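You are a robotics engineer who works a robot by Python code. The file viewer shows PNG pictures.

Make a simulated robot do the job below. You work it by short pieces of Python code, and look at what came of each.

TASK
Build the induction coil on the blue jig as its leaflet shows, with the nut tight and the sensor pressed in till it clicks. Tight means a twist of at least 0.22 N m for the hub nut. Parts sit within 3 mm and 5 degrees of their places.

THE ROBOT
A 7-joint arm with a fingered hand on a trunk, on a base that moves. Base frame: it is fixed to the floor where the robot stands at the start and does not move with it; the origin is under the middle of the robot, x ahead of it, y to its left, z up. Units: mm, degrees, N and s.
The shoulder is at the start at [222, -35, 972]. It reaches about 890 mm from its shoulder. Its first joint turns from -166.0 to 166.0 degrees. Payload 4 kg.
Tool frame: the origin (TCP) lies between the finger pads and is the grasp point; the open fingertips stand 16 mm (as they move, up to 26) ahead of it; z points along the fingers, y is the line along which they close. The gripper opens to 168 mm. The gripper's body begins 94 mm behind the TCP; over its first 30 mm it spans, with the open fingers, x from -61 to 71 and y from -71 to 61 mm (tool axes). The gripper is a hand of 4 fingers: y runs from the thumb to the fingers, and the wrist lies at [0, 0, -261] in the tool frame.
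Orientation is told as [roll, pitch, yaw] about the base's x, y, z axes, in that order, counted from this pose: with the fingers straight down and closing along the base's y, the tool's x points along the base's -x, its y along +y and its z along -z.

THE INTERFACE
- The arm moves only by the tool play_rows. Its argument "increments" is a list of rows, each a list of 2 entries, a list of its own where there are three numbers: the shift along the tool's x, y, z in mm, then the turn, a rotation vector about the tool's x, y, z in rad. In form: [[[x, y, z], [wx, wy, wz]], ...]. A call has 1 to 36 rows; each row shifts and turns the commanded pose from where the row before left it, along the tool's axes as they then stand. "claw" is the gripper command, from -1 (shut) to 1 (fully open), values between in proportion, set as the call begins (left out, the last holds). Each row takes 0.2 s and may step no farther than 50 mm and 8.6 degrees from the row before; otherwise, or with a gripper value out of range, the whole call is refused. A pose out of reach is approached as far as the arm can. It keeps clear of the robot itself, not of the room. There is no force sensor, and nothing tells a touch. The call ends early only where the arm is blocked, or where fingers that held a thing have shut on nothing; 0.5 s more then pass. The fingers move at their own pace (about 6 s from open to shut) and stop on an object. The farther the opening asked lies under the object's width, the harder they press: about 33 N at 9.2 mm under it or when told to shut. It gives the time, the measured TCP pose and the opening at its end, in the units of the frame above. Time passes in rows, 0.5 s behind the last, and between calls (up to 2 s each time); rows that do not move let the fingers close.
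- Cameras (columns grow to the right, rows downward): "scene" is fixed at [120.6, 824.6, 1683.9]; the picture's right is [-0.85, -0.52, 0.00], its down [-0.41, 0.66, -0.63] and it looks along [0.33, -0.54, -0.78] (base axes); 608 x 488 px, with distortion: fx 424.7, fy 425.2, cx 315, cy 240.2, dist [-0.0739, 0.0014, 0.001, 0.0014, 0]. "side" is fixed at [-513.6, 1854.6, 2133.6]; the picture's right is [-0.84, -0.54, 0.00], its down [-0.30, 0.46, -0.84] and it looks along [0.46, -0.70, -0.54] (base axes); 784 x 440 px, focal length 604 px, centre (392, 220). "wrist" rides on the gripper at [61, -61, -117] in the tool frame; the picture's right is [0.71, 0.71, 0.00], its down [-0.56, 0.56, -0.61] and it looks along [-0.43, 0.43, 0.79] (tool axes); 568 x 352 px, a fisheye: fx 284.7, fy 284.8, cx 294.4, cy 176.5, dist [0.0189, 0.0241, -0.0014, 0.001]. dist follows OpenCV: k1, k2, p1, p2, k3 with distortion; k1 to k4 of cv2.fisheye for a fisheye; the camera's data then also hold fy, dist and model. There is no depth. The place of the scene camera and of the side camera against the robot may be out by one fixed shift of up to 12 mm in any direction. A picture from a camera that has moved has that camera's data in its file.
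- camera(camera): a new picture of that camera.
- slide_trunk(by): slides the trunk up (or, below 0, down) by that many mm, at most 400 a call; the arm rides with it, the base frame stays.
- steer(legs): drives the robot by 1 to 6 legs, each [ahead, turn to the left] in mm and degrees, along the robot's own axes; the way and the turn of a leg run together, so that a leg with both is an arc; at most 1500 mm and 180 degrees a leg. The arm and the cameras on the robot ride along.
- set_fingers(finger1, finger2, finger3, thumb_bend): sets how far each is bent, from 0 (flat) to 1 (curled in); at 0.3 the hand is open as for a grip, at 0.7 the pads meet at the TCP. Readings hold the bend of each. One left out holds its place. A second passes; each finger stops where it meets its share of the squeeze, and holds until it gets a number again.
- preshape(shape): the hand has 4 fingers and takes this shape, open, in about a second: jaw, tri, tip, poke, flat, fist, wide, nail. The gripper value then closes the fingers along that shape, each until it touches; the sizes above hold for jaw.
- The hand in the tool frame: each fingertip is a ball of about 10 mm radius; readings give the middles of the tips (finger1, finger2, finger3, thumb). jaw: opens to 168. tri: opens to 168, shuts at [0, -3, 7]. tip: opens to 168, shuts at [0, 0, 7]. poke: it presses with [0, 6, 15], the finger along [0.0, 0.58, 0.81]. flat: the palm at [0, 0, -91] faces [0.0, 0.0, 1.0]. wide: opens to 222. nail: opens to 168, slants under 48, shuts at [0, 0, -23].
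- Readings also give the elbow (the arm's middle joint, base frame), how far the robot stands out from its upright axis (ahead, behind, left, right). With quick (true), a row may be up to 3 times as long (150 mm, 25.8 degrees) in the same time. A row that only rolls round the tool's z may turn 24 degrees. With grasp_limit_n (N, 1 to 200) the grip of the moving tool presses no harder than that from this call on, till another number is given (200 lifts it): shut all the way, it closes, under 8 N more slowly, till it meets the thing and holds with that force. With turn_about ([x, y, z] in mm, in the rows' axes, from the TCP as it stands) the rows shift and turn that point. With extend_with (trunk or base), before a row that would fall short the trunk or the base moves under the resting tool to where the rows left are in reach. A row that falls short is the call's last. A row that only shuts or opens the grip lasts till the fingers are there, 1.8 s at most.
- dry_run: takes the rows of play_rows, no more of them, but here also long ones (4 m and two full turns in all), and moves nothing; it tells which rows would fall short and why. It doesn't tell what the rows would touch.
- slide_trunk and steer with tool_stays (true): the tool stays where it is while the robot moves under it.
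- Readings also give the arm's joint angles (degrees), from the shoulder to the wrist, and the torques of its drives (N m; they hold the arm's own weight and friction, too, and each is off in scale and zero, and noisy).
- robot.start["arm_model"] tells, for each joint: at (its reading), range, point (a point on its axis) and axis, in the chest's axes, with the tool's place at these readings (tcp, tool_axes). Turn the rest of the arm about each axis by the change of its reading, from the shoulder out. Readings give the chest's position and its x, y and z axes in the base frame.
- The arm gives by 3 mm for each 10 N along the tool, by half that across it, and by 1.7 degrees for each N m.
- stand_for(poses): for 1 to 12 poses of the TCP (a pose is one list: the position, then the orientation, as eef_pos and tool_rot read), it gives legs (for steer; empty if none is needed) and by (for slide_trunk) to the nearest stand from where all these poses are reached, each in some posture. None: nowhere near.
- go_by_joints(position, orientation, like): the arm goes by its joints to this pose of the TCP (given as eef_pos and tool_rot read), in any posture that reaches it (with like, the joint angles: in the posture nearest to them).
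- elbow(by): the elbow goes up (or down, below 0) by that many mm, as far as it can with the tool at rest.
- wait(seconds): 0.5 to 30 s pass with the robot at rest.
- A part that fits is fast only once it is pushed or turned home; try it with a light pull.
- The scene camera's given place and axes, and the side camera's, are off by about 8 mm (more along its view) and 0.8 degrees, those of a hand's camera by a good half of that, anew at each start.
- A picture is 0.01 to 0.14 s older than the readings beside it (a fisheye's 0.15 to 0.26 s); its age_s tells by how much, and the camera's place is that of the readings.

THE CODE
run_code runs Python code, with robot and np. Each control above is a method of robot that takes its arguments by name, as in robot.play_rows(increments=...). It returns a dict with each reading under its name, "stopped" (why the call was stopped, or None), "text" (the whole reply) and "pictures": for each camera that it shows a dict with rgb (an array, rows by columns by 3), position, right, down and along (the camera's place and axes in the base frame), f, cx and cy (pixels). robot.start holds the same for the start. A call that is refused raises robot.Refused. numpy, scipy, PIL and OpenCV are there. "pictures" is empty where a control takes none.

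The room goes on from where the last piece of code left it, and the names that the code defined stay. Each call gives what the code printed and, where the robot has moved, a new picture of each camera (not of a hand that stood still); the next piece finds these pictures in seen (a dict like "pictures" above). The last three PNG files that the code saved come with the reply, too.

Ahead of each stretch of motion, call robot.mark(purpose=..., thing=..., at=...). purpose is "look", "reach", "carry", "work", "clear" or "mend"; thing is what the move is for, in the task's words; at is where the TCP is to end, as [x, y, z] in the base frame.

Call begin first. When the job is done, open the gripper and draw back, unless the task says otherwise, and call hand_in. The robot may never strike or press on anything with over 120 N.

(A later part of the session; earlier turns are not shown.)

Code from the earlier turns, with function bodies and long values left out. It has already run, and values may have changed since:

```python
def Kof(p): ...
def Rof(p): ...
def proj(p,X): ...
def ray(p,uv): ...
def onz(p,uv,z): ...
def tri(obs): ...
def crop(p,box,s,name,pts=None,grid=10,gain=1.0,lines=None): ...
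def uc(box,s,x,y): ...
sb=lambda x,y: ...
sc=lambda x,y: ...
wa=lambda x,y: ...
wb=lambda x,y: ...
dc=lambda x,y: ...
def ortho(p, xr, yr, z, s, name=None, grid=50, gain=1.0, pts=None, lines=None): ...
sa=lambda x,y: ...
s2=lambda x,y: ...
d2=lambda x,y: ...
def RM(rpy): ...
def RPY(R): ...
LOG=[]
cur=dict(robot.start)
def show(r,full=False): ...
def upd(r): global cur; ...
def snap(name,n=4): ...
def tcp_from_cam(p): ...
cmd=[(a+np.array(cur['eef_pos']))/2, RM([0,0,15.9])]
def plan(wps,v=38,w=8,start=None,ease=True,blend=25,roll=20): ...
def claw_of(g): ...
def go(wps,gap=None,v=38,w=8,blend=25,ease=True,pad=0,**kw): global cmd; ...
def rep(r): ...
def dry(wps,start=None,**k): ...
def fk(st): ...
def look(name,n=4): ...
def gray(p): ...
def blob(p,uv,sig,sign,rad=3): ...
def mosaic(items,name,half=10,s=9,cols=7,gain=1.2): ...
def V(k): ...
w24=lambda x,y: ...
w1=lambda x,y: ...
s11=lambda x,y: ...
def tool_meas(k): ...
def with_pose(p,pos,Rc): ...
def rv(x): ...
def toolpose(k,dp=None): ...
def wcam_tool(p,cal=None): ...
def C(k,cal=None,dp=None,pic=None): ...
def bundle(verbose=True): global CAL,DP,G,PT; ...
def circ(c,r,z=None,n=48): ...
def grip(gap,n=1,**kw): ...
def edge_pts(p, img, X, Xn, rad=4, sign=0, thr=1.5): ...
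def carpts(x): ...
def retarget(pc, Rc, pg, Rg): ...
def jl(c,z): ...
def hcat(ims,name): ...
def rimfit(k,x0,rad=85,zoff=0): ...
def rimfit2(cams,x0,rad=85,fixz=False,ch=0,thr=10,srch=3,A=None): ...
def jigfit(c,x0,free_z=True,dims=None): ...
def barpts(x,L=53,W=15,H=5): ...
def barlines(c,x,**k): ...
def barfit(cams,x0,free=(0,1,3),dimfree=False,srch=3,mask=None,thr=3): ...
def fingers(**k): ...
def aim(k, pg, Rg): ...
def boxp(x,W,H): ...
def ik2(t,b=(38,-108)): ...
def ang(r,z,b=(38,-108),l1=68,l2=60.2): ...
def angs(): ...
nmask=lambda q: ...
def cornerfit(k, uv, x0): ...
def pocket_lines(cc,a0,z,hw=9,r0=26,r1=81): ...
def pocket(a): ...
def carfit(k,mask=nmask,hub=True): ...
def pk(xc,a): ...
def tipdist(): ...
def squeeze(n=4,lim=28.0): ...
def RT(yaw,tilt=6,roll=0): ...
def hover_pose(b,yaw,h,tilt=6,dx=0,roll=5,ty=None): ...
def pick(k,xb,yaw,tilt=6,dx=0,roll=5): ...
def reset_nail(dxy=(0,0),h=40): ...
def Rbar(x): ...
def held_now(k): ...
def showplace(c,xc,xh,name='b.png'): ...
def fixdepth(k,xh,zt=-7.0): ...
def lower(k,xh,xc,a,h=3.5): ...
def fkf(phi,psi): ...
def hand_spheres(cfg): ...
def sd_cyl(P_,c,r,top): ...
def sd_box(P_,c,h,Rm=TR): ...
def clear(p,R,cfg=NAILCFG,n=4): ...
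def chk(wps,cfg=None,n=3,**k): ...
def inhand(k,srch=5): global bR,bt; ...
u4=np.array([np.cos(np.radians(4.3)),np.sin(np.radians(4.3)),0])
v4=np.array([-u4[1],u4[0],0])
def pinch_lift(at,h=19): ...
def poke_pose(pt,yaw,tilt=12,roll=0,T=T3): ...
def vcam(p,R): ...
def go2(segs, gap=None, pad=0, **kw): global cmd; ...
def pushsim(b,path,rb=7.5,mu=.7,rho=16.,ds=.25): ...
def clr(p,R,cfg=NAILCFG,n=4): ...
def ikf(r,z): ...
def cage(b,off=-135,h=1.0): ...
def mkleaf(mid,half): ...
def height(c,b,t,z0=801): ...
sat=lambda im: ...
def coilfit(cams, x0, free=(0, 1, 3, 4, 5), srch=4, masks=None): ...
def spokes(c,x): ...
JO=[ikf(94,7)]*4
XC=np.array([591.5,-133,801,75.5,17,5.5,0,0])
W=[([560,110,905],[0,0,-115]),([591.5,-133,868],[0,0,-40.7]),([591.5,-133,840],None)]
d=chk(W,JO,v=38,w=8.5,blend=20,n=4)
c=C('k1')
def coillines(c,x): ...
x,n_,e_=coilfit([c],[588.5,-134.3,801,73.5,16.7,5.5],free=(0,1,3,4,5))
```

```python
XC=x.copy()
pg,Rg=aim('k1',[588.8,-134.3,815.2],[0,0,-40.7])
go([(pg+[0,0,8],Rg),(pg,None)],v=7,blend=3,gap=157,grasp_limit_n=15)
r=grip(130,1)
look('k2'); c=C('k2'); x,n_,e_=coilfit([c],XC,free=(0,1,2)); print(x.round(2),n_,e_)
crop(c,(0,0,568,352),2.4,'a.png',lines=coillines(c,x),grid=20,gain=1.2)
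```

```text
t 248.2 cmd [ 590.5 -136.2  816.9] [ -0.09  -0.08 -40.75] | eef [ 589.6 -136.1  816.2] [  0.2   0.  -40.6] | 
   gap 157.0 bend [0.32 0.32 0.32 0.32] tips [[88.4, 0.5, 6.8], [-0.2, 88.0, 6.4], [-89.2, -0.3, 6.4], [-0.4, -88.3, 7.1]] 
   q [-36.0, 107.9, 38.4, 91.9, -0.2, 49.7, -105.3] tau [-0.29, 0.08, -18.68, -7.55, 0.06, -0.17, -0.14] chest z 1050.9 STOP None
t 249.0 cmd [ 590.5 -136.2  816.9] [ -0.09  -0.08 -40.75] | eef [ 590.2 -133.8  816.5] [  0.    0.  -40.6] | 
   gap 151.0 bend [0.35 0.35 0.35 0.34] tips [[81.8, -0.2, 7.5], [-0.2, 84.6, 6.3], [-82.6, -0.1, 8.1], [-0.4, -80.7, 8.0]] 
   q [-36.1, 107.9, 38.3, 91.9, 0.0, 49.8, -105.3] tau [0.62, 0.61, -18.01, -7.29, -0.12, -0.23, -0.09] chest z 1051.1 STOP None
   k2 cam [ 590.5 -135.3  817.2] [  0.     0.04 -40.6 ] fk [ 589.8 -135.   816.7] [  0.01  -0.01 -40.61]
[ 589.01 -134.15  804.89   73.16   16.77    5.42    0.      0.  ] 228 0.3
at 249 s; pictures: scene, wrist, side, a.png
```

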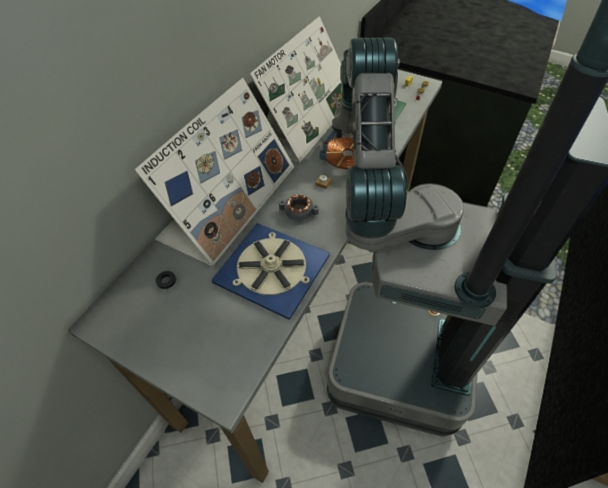

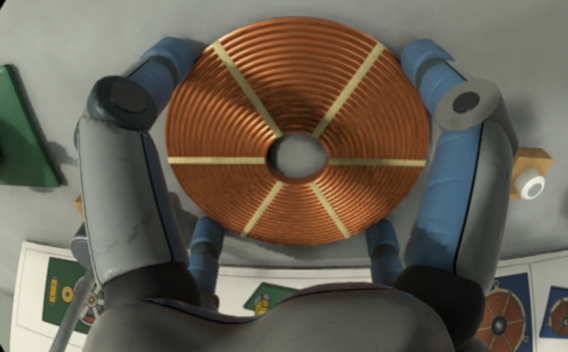

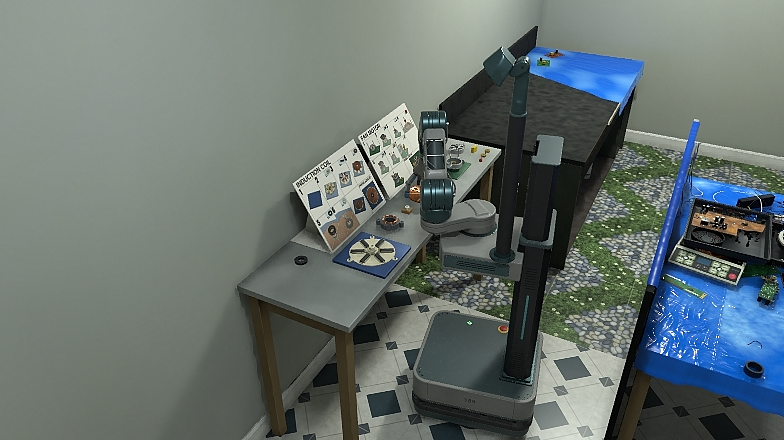

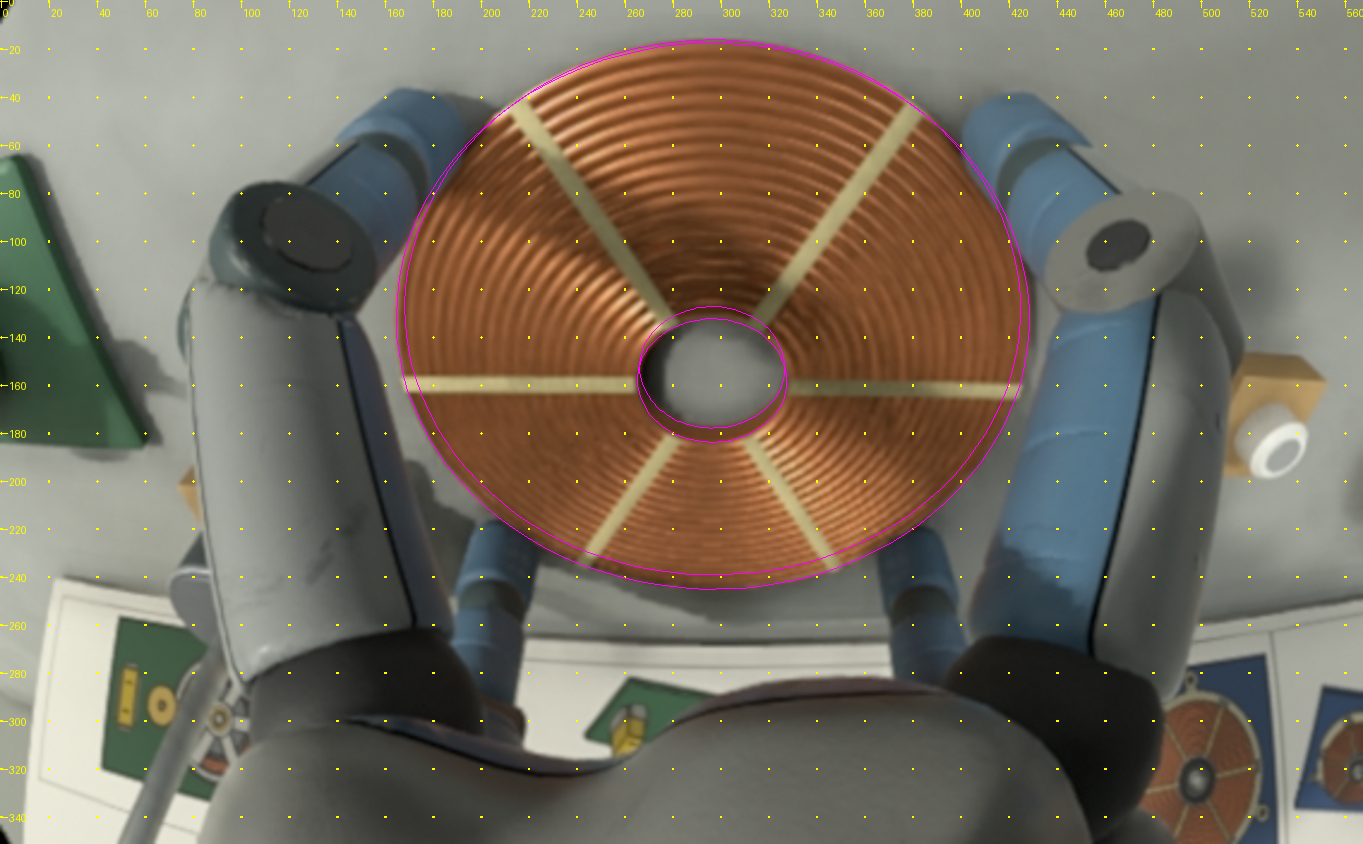

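```python
XC=np.array([590,-134.5,801,75.5,17.2,5.5,0,0])
x,n_,e_=coilfit([c],XC,free=(0,1,2)); p,R=toolpose('k2'); print(x.round(2),R.T@(x[:3]-p))
robot.mark(purpose='carry',thing='coil',at=[537.3,356.6,838])
go([(cmd[0]+[0,0,18],None)],v=5)
look('k3'); c=C('k3'); x0=x.copy(); x0[2]+=16; x,n_,e_=coilfit([c],x0,free=(0,1,2,6,7),srch=6); p,R=toolpose('k3'); print(x.round(2),n_,e_,R.T@(x[:3]-p))
crop(c,(0,0,568,352),2.4,'a.png',lines=coillines(c,x),grid=20,gain=1.2)
```

```text
[ 591.71 -133.92  800.83   75.5    17.2     5.5     0.      0.  ] [-0.69508839  1.74357216 15.92024059]
time_s: 250.2
eef_pos: [590.5, -134.2, 832.7]
tool_rot: [0.1, 0.0, -40.6]
finger_gap: 95.8
shape: jaw
bend: [0.49, 0.49, 0.49, 0.43]
fingertips: [[54.2, 1.2, 8.1], [0.1, 52.8, 8.3], [-52.3, 0.4, 7.9], [-0.5, -60.3, 7.4]]
joint angles: [-35.8, 107.7, 36.2, 91.9, -0.1, 51.8, -105.2]
joint torques: [-0.22, -0.11, -18.8, -7.87, 0.05, 0.03, -0.07]
elbow: [448.0, 72.2, 1241.9]
joints allow a turn about the tool's z of: [270.0, -70.0]
trunk travel left (down, up): [-536.0, 54.0]
robot x, y, heading: [186.2, 79.5, 15.9]
stands out: [410.0, 255.0, 267.0, 393.0]
chest position: [187.3, 76.1, 1051.0]
chest axes: [[0.9618, 0.2738, 0.0], [-0.2738, 0.9618, 0.0], [0.0, 0.0, 1.0]]
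stopped in row 5: the held thing left the tool; the commanded pose is now the measured one
t 250.2 cmd [ 590.5 -136.2  834.9] [ -0.09  -0.08 -40.75] | eef [ 590.5 -134.2  832.7] [  0.1   0.  -40.6] | 
   gap 95.8 bend [0.49 0.49 0.49 0.43] tips [[54.2, 1.2, 8.1], [0.1, 52.8, 8.3], [-52.3, 0.4, 7.9], [-0.5, -60.3, 7.4]] 
   q [-35.8, 107.7, 36.2, 91.9, -0.1, 51.8, -105.2] tau [-0.22, -0.11, -18.8, -7.87, 0.05, 0.03, -0.07] chest z 1051.0 STOP stopped in row 5: the held thing left the tool; the commanded pose is now the measured one
   k3 cam [ 590.7 -135.   831.7] [  0.06  -0.02 -40.6 ] fk [ 589.8 -135.1  832.3] [  0.04  -0.12 -40.73]
[ 591.77 -134.3   804.98   75.5    17.2     5.5     0.89   -9.33] 130 0.4 [-0.83236104  1.3989951  27.296539  ]
at 250 s; pictures: scene, wrist, side, a.png
```

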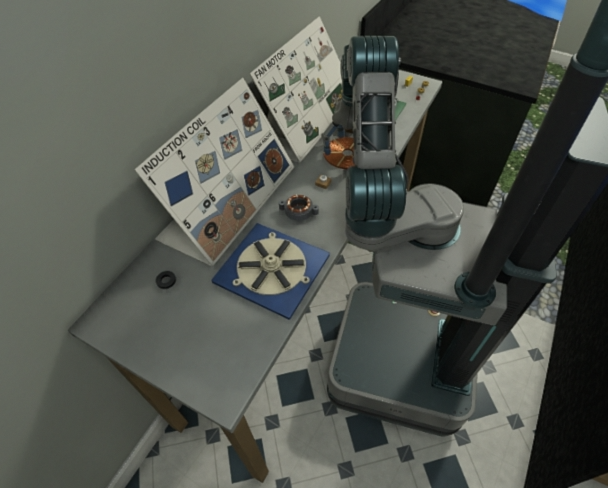

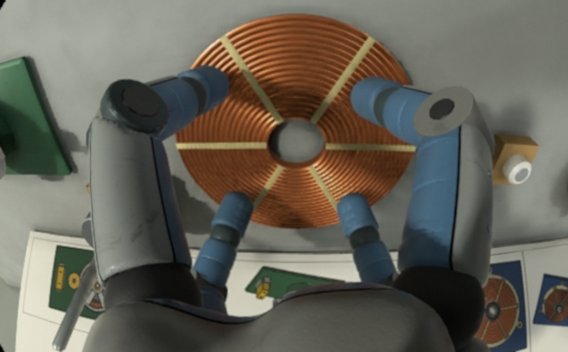

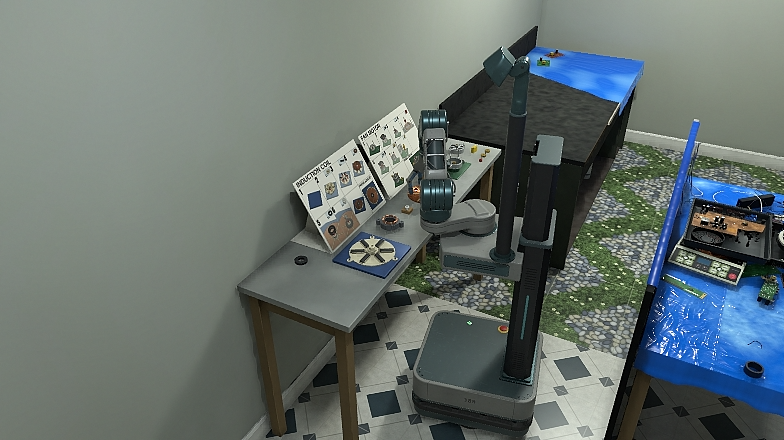

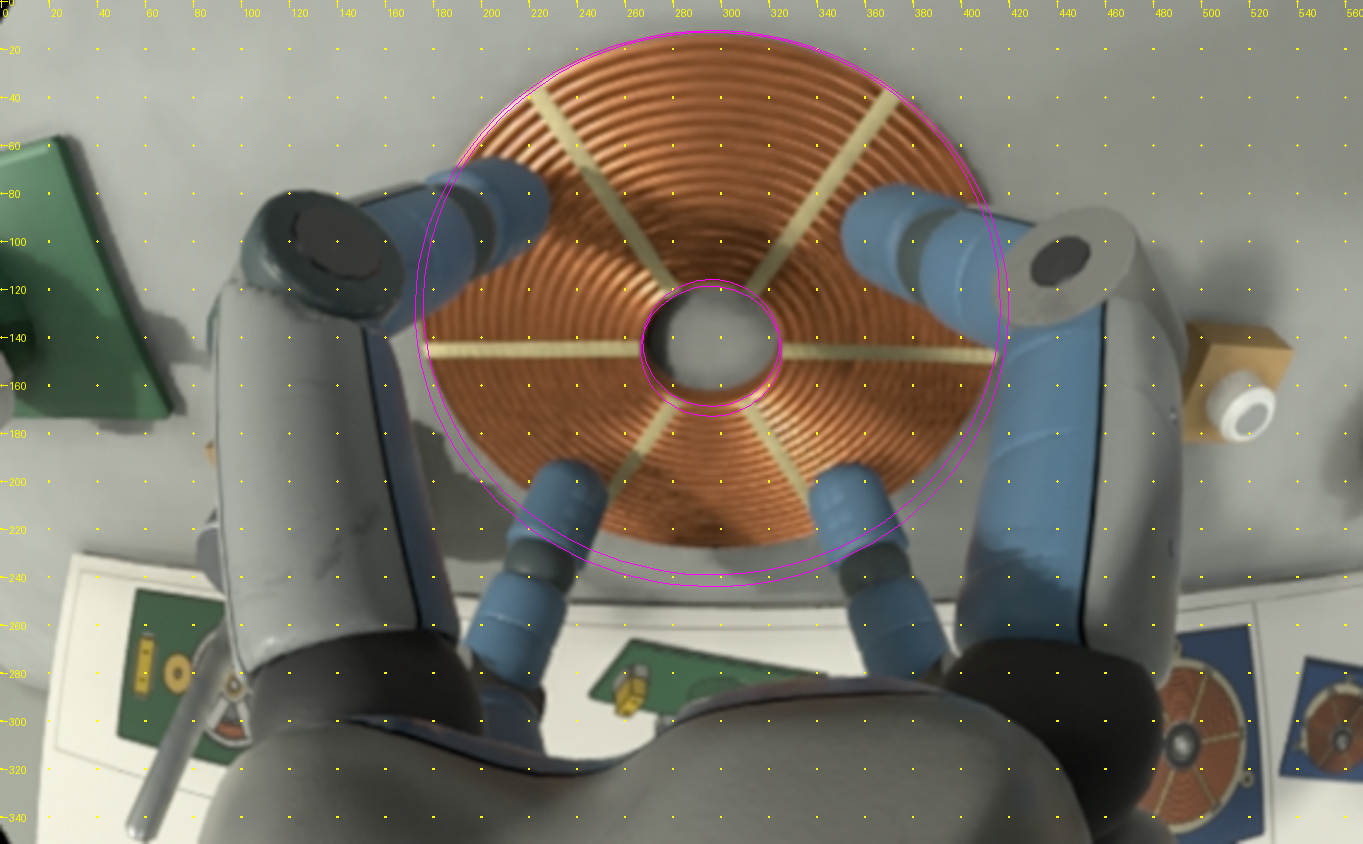

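```python
cmd=[np.array(cur['eef_pos'],float),RM(cur['tool_rot'])]
x,n_,e_=coilfit([c],[591.7,-134,801,75.5,17.2,5.5],free=(0,1)); print(x.round(2),n_,e_,spokes(c,x)); XC=x.copy()
for k,uvs in (('e1',[(335,6),(400,68),(443,112)]),('e2',[(396,4),(440,57),(462,88)]),('d1',[(222,128),(300,73),(398,4)])):
    print(k,[onz(C(k),uv,801)[:2].round(1).tolist() for uv in uvs],[round(float((onz(C(k),uv,801)-[448,-217,801])@u4),1) for uv in uvs])
cs=C('S',pic='a2'); ortho(cs,(150,700),(-350,350),860,1.8,'a.png',gain=1.3)
```

```text
[ 591.79 -134.34  801.     75.5    17.2     5.5     0.      0.  ] 189 0.4 34.41
e1 [[462.1, -307.9], [459.1, -261.0], [454.6, -217.2]] [7.3, 7.8, 6.6]
e2 [[459.7, -283.3], [457.5, -250.3], [456.1, -227.3]] [6.7, 6.9, 7.3]
d1 [[453.8, -233.5], [451.8, -185.3], [445.8, -128.1]] [4.5, 6.2, 4.5]
at 250 s; pictures: a.png
```

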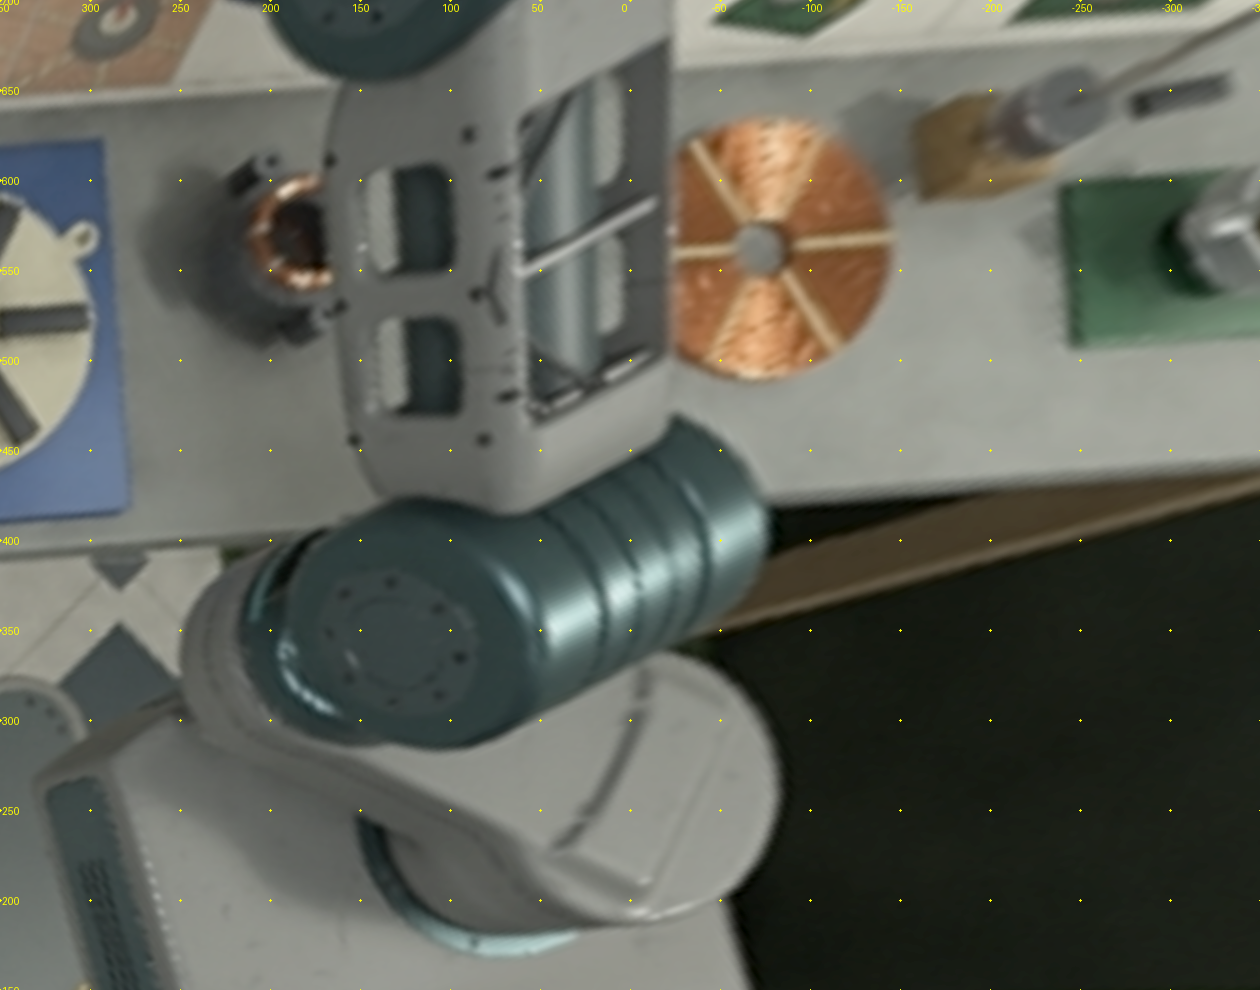

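```python
E0=np.array([454.7,-217,801.]); R0c=RM([0,0,-40.7])
XT=E0+v4*66+u4*44; print(XT)
off=np.array([.3,-1.2,.6])   # command minus true pose here
def about(pv,ang,p,R): Q=rv(v4*ang); return pv+Q@(p-pv),Q@R
pc=XT+[0,0,16.6]
pB=XT+u4*60+[0,0,9.6]; p1,R1=about(pB,-4.5,pc,R0c); p2,R2=about(XT+u4*75.5,27,p1,R1)
W=[(XC[:3]+[0,0,17.4]+off,R0c),(XT-u4*4+[0,0,17.4]+off,None)]
rows,_=plan(W+[(p1,R1),(p2,R2)],v=15,w=5); print(robot.dry_run(increments=rows)['text'])
robot.mark(purpose='mend',thing='coil',at=W[1][0].round(1).tolist())
grip(157,1)
assert cur['finger_gap']>154
go2([(W[:1],dict(v=6)),(W[1:],dict(v=13))],pad=1)
look('k4'); c=C('k4'); x0=XC.copy(); x0[:2]=XT[:2]; x,n_,e_=coilfit([c],x0,free=(0,1),srch=6); p,R=toolpose('k4'); print(x.round(2),n_,e_,spokes(c,x),(x[:3]-E0)@u4)
crop(c,(0,0,568,352),2.4,'a.png',lines=coillines(c,x)+[proj(c,E0+np.linspace(-150,300,40)[:,None]*v4)],grid=20,gain=1.2)
```

```text
[ 493.6275499  -147.88671721  801.        ]
every row is in reach
fingertips at the last pose, as now bent (base frame): [[454.0, -101.0, 858.0], [546.0, -94.0, 821.0], [553.0, -193.0, 821.0], [460.0, -202.0, 859.0]]
t 251.1 cmd [ 590.5 -134.2  832.7] [  0.1   0.  -40.6] | eef [ 590.6 -134.1  832.6] [  0.1   0.  -40.6] | 
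   gap 158.5 bend [0.33 0.33 0.33 0.32] tips [[87.9, -0.3, 7.1], [0.6, 88.4, 7.0], [-88.6, 0.2, 7.0], [0.0, -88.2, 6.8]] 
   q [-35.8, 107.7, 36.3, 91.9, -0.1, 51.9, -105.2] tau [0.24, 0.23, -18.92, -8.09, -0.04, -0.08, -0.1] chest z 1051.0 STOP None
t 254.4 cmd [ 489.9 -149.4  819. ] [  0.    0.  -40.7] | eef [ 490.6 -149.2  821.5] [  0.6  -0.7 -40.5] | 
   gap 159.1 bend [0.33 0.33 0.32 0.32] tips [[87.9, -0.3, 7.1], [0.6, 88.4, 7.0], [-88.6, 0.2, 7.0], [0.0, -88.2, 6.8]] 
   q [-32.6, 119.0, 29.9, 105.7, -1.2, 44.1, -119.1] tau [1.84, 1.62, -12.27, -5.09, 1.03, 0.48, -0.08] chest z 1051.0 STOP None
   k4 cam [ 492.  -148.3  820.7] [  0.53  -0.69 -40.52] fk [ 490.1 -148.2  820.5] [  0.6   -0.7  -40.58]
[ 497.1  -148.31  801.     75.5    17.2     5.5     0.      0.  ] 40 1.11 45.43 47.42942115476583
at 254 s; pictures: scene, wrist, side, a.png
```

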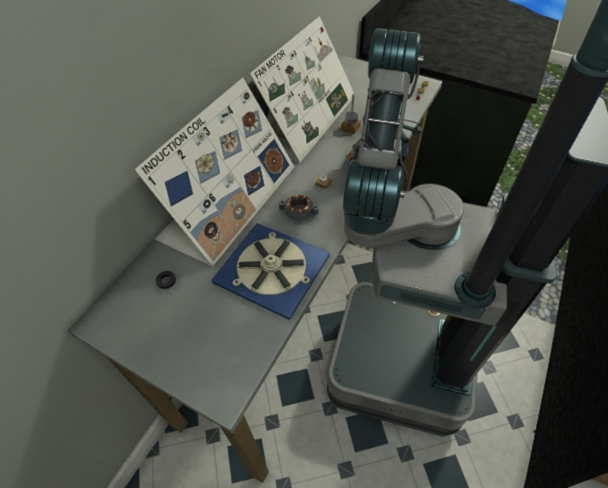

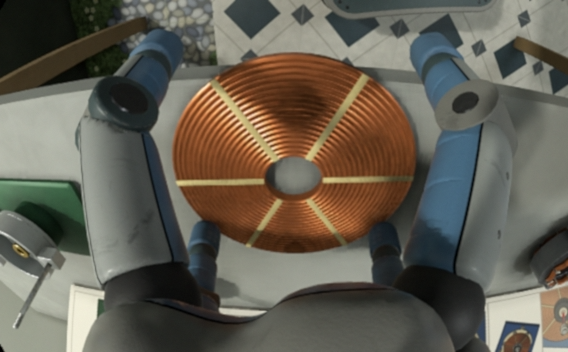

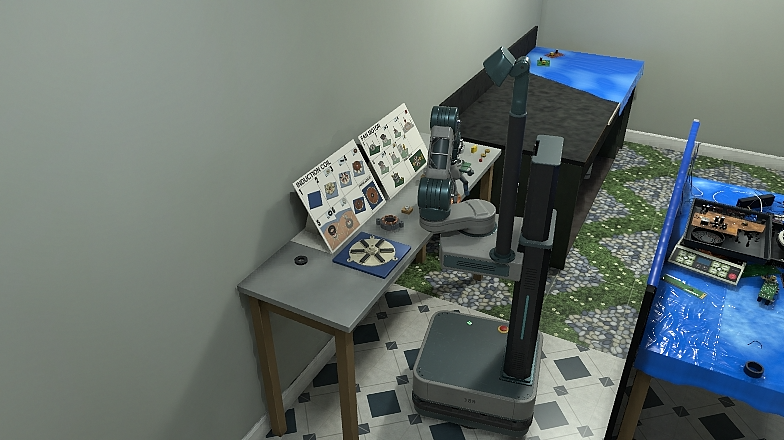

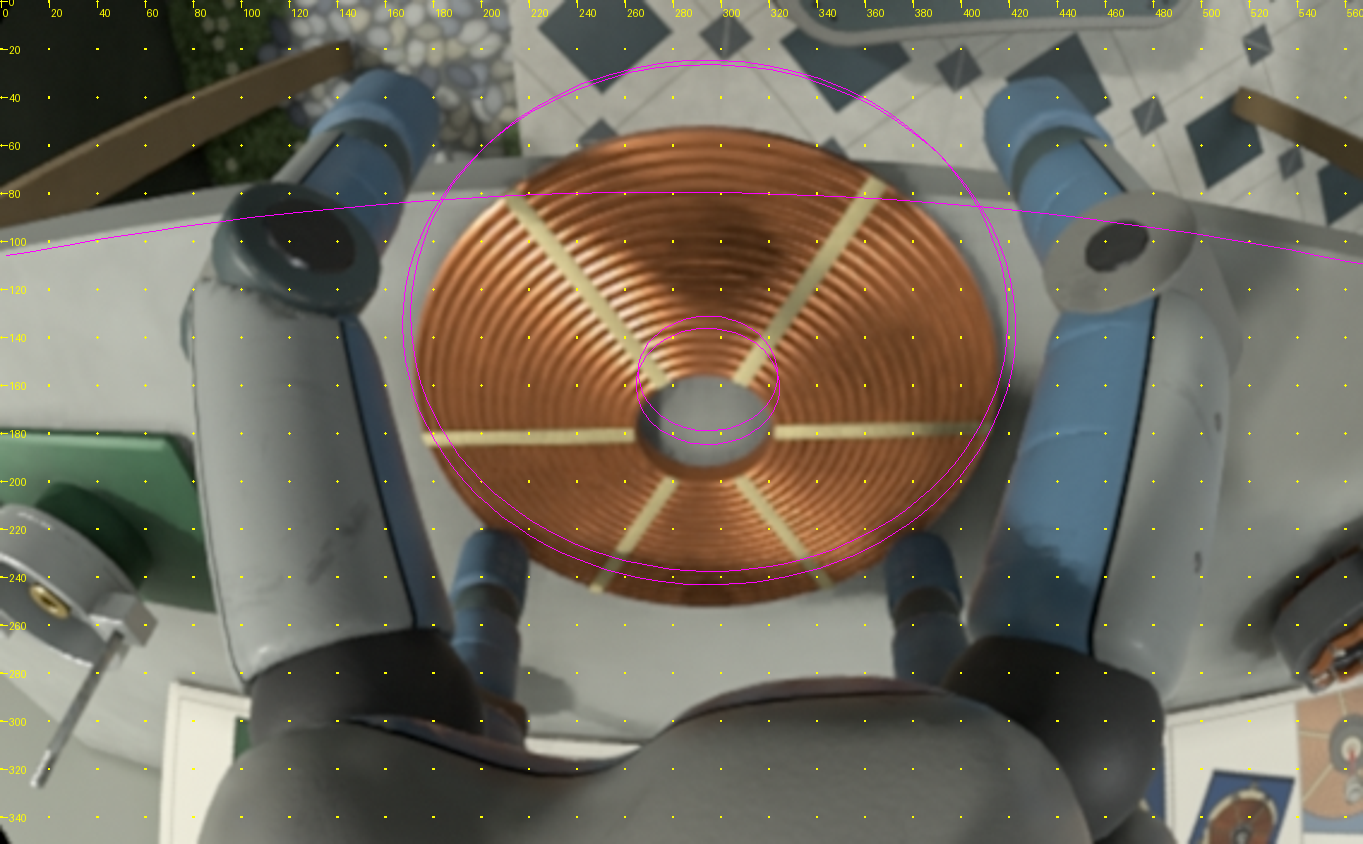

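```python
x0[:2]=onz(c,(293.5,177.5),806.5)[:2]; x,n_,e_=coilfit([c],x0,free=(0,1),srch=5); print(x.round(2),n_,e_,spokes(c,x),(x[:3]-E0)@u4); XC=x.copy()
x,n_,e_=coilfit([c],x,free=(0,1,2),srch=3); print(x.round(2),n_,e_)
print([round(float((onz(c,uv,801)-E0)@u4),1) for uv in((190,79),(400,81),(20,100),(550,105))])
print(p+np.array(cur['fingertips'])@R.T)
crop(c,(100,10,480,280),3.4,'a.png',lines=coillines(c,XC)+[proj(c,E0+np.linspace(-150,300,40)[:,None]*v4)],grid=20,gain=1.2,pts=proj(c,p+np.array(cur['fingertips'])@R.T))
c2=C('k2'); p_,R_=toolpose('k2'); T2=p_+np.array([[81.8,-0.2,7.5],[-0.2,84.6,6.3],[-82.6,-0.1,8.1],[-0.4,-80.7,8.0]])@R_.T
def ballline(c,P,r=9.6):
    d=P-c['position']; d/=np.linalg.norm(d); e1=np.cross(d,[0,0,1.]); e1/=np.linalg.norm(e1); e2=np.cross(d,e1); A=np.radians(np.arange(0,361,10.)); return proj(c,P+r*(np.outer(np.cos(A),e1)+np.outer(np.sin(A),e2)))
crop(c2,(120,10,470,270),3.8,'b.png',lines=[ballline(c2,P) for P in T2],grid=20,gain=1.4)
```

```text
[ 510.22 -148.12  801.     75.5    17.2     5.5     0.      0.  ] 212 0.51 36.92 60.52521848198712
[ 510.77 -148.11  800.16   75.5    17.2     5.5     0.      0.  ] 226 0.3
[-1.9, -2.2, -2.2, -0.8]
[[ 423.78373643  -91.61614884  812.61539046]
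 [ 547.76143657  -80.92527029  814.67086728]
 [ 558.24572026 -205.92895654  814.86636807]
 [ 433.4702143  -215.54697295  813.09807186]]
at 254 s; pictures: a.png, b.png
```

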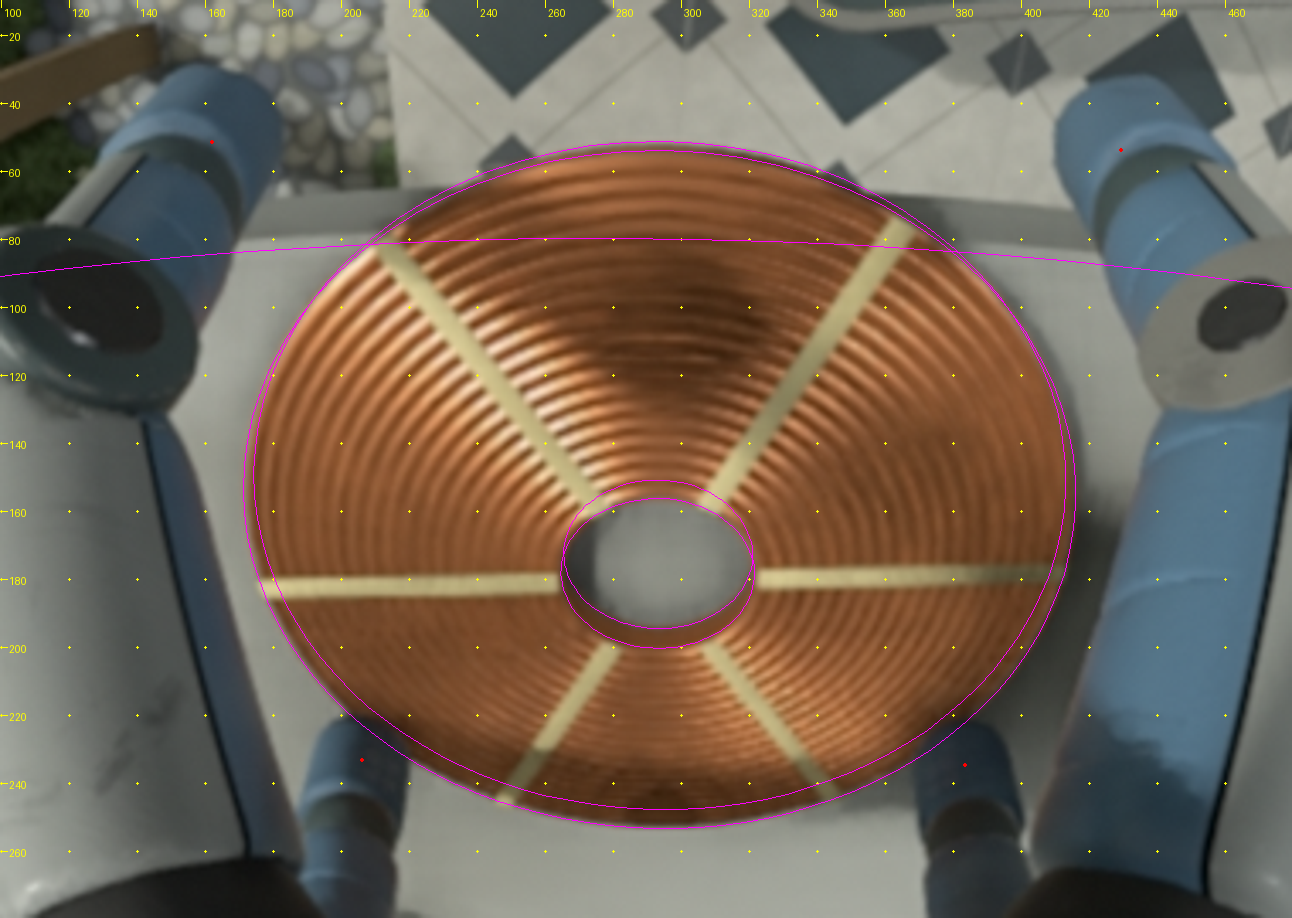

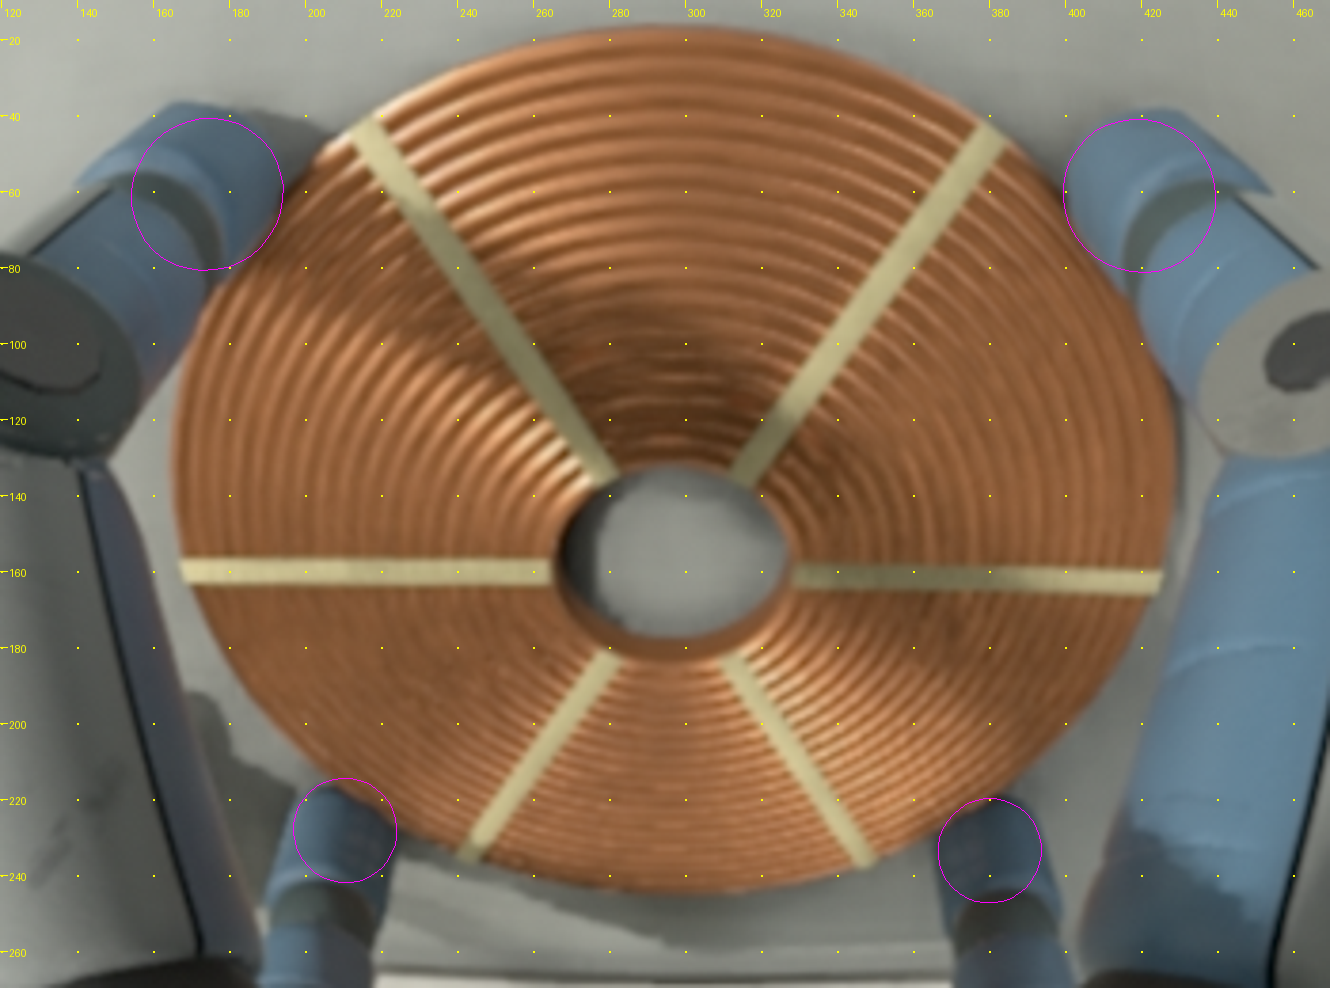

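```python
E0=E0-2*u4
off=np.array([-.8,-.8,.8]); X=XC[:3].copy()
W1=[(cmd[0]+[4,0,5],None),(X+u4*1+[0,0,23]+off,None),(X+u4*1+[0,0,15.8]+off,None)]
W2=[(X-u4*25+[0,0,15.8]+off,None)]
go2([(W1,dict(v=9,blend=3)),(W2,dict(v=7))],pad=1)
look('k5'); c=C('k5'); x0=XC.copy(); x0[:3]-=u4*18; x,n_,e_=coilfit([c],x0,free=(0,1),srch=8); p,R=toolpose('k5'); print(x.round(2),n_,e_,spokes(c,x),(x[:3]-E0)@u4)
T=p+np.array(cur['fingertips'])@R.T; print(T.round(1),(T-E0)@u4,np.hypot(*(T[:,:2]-x[:2]).T))
crop(c,(0,0,568,352),2.4,'a.png',lines=coillines(c,x)+[proj(c,E0+np.linspace(-150,300,40)[:,None]*v4)],grid=20,gain=1.2)
```

```text
t 257.1 cmd [ 484.5 -150.8  817.6] [  0.    0.  -40.7] | eef [ 484.8 -149.9  817. ] [  0.3   0.  -40.6] | 
   gap 159.0 bend [0.33 0.32 0.32 0.32] tips [[87.9, -0.3, 7.1], [-0.5, 90.5, 5.8], [-89.7, 0.1, 5.4], [0.0, -88.2, 6.8]] 
   q [-31.8, 118.8, 30.2, 106.0, -0.5, 43.7, -120.2] tau [1.54, 2.05, -15.48, -6.11, 0.76, -0.07, -0.1] chest z 1051.0 STOP None
   k5 cam [ 485.3 -150.6  818.7] [  0.25  -0.25 -40.52] fk [ 484.6 -150.6  817.1] [  0.26  -0.28 -40.56]
[ 497.15 -150.    801.     75.5    17.2     5.5     0.      0.  ] 209 0.59 37.01 49.34962925412203
[[ 417.9  -93.5  810.1]
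 [ 544.1  -82.   812.1]
 [ 553.1 -208.7  812.4]
 [ 427.5 -217.4  810.3]] [-25.45645211 101.24356957 100.70013529 -25.15732632] [97.34446365 82.62147523 81.04999588 96.94186763]
at 257 s; pictures: scene, wrist, side, a.png
```

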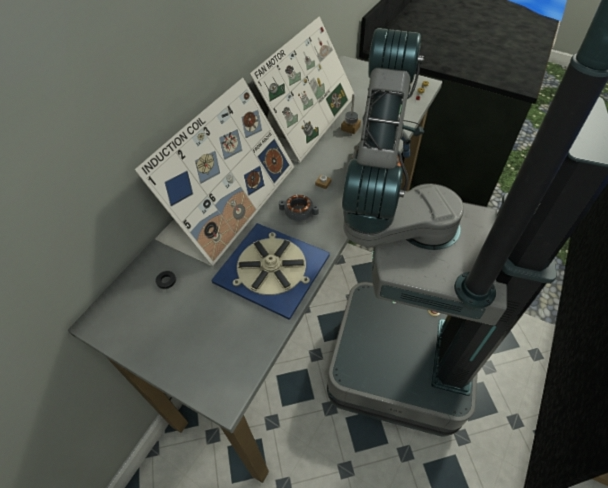

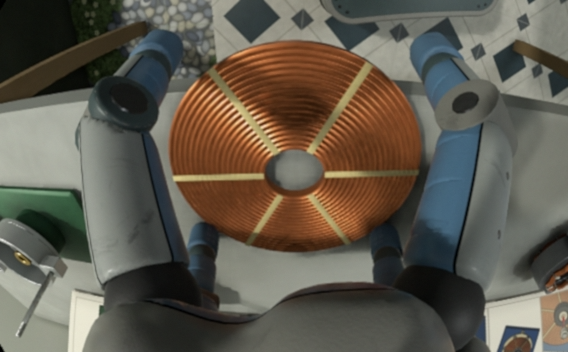

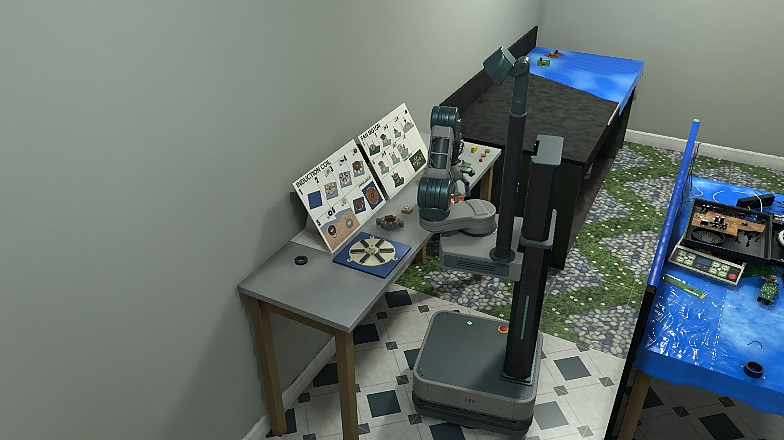

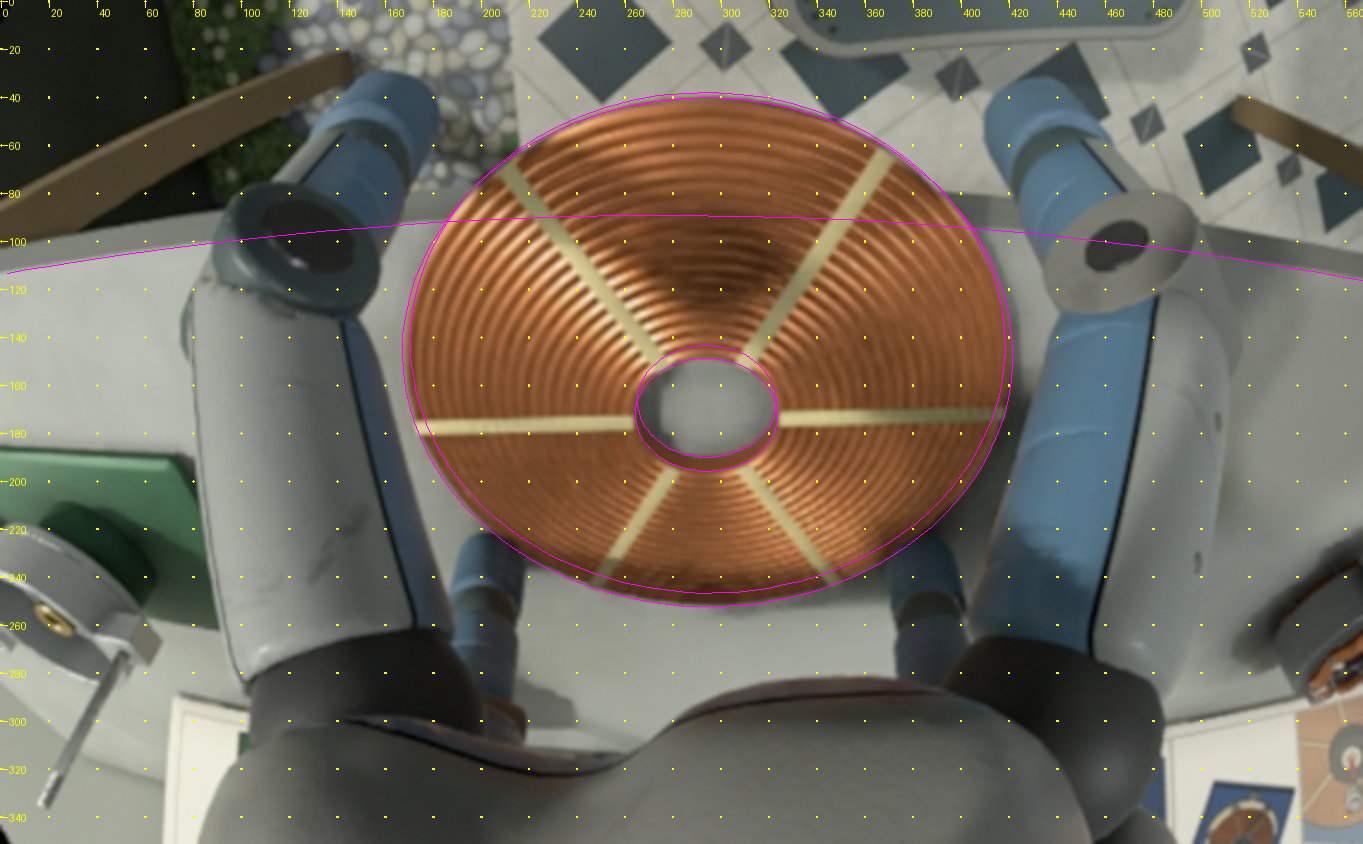

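```python
XC=x.copy(); X=XC[:3].copy(); off=np.array([-.8,-.4,.3])
pc=X-u4*3+[0,0,16.0]; pB=pc+u4*62.5-[0,0,7]
p1,R1=about(pB,-4.4,pc,R0c); print(p1+np.array([[85,0,7],[0,85,7],[-85,0,7],[0,-85,7]])@R1.T)
go([(cmd[0]+u4*5+[0,0,.5],None),(p1+off,R1)],v=5,w=2.5,blend=2,grasp_limit_n=16)
grip(130,1)
look('k6'); c=C('k6'); x,n_,e_=coilfit([c],XC,free=(0,1,2,6,7),srch=5); p,R=toolpose('k6'); print(x.round(2),n_,e_,spokes(c,x),(x[:3]-E0)@u4)
def tipsoncoil(k,x):
    p,R=toolpose(k); T=p+np.array(cur['fingertips'])@R.T; L=(T-x[:3])@rv([x[6],x[7],0]); print('  tips: radius',np.hypot(L[:,0],L[:,1]).round(1),'height over underside',L[:,2].round(1),'Z',T[:,2].round(1),'coil in tool',(R.T@(x[:3]-p)).round(1)); return T
T=tipsoncoil('k6',x); print((T-E0)@u4)
crop(c,(0,0,568,352),2.4,'a.png',lines=coillines(c,x)+[ballline(c,P) for P in T],grid=20,gain=1.2)
```

```text
[[ 430.07273373  -94.76744641  800.59393441]
 [ 549.58923068  -85.78095586  809.81618707]
 [ 558.60228494 -205.65073876  809.81618707]
 [ 439.08578798 -214.63722931  800.59393441]]
t 258.4 cmd [ 493.  -150.6  812.5] [  3.11  -3.11 -40.78] | eef [ 491.8 -150.2  812.7] [  3.1  -3.  -41. ] | 
   gap 157.9 bend [0.33 0.34 0.34 0.32] tips [[87.9, -0.3, 7.1], [0.2, 85.5, 7.1], [-86.0, -0.3, 6.5], [0.0, -88.2, 6.8]] 
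   q [-27.9, 118.2, 28.8, 109.7, -5.6, 40.4, -119.7] tau [1.15, 1.21, -15.61, -6.8, 0.11, -0.07, -0.09] chest z 1050.9 STOP None
t 259.4 cmd [ 493.  -150.6  812.5] [  3.11  -3.11 -40.78] | eef [ 492.7 -149.4  815.1] [  3.3  -3.2 -41.1] | 
   gap 149.3 bend [0.37 0.34 0.34 0.35] tips [[79.1, -0.5, 8.6], [0.7, 84.5, 8.4], [-83.6, -0.4, 7.4], [0.3, -79.0, 7.3]] 
   q [-27.9, 118.4, 28.7, 109.7, -6.0, 40.5, -119.6] tau [1.06, 1.02, -15.41, -6.57, 0.04, -0.1, -0.21] chest z 1051.0 STOP None
   k6 cam [ 493.4 -149.1  813.7] [  3.21  -3.29 -41.08] fk [ 493.3 -149.   814.1] [  3.28  -3.32 -41.16]
[ 499.23 -149.16  801.22   75.5    17.2     5.5     0.21    0.67] 219 0.31 37.49 51.490276743132675
  tips: radius [83.2 81.  79.3 82.5] height over underside [-1.   9.8 11.3  0.8] Z [801.1 810.6 811.6 802.5] coil in tool [-3.8  3.2 13.5]
[ -9.64733793 105.5269492  104.35555521 -10.161585  ]
at 259 s; pictures: scene, wrist, side, a.png
```

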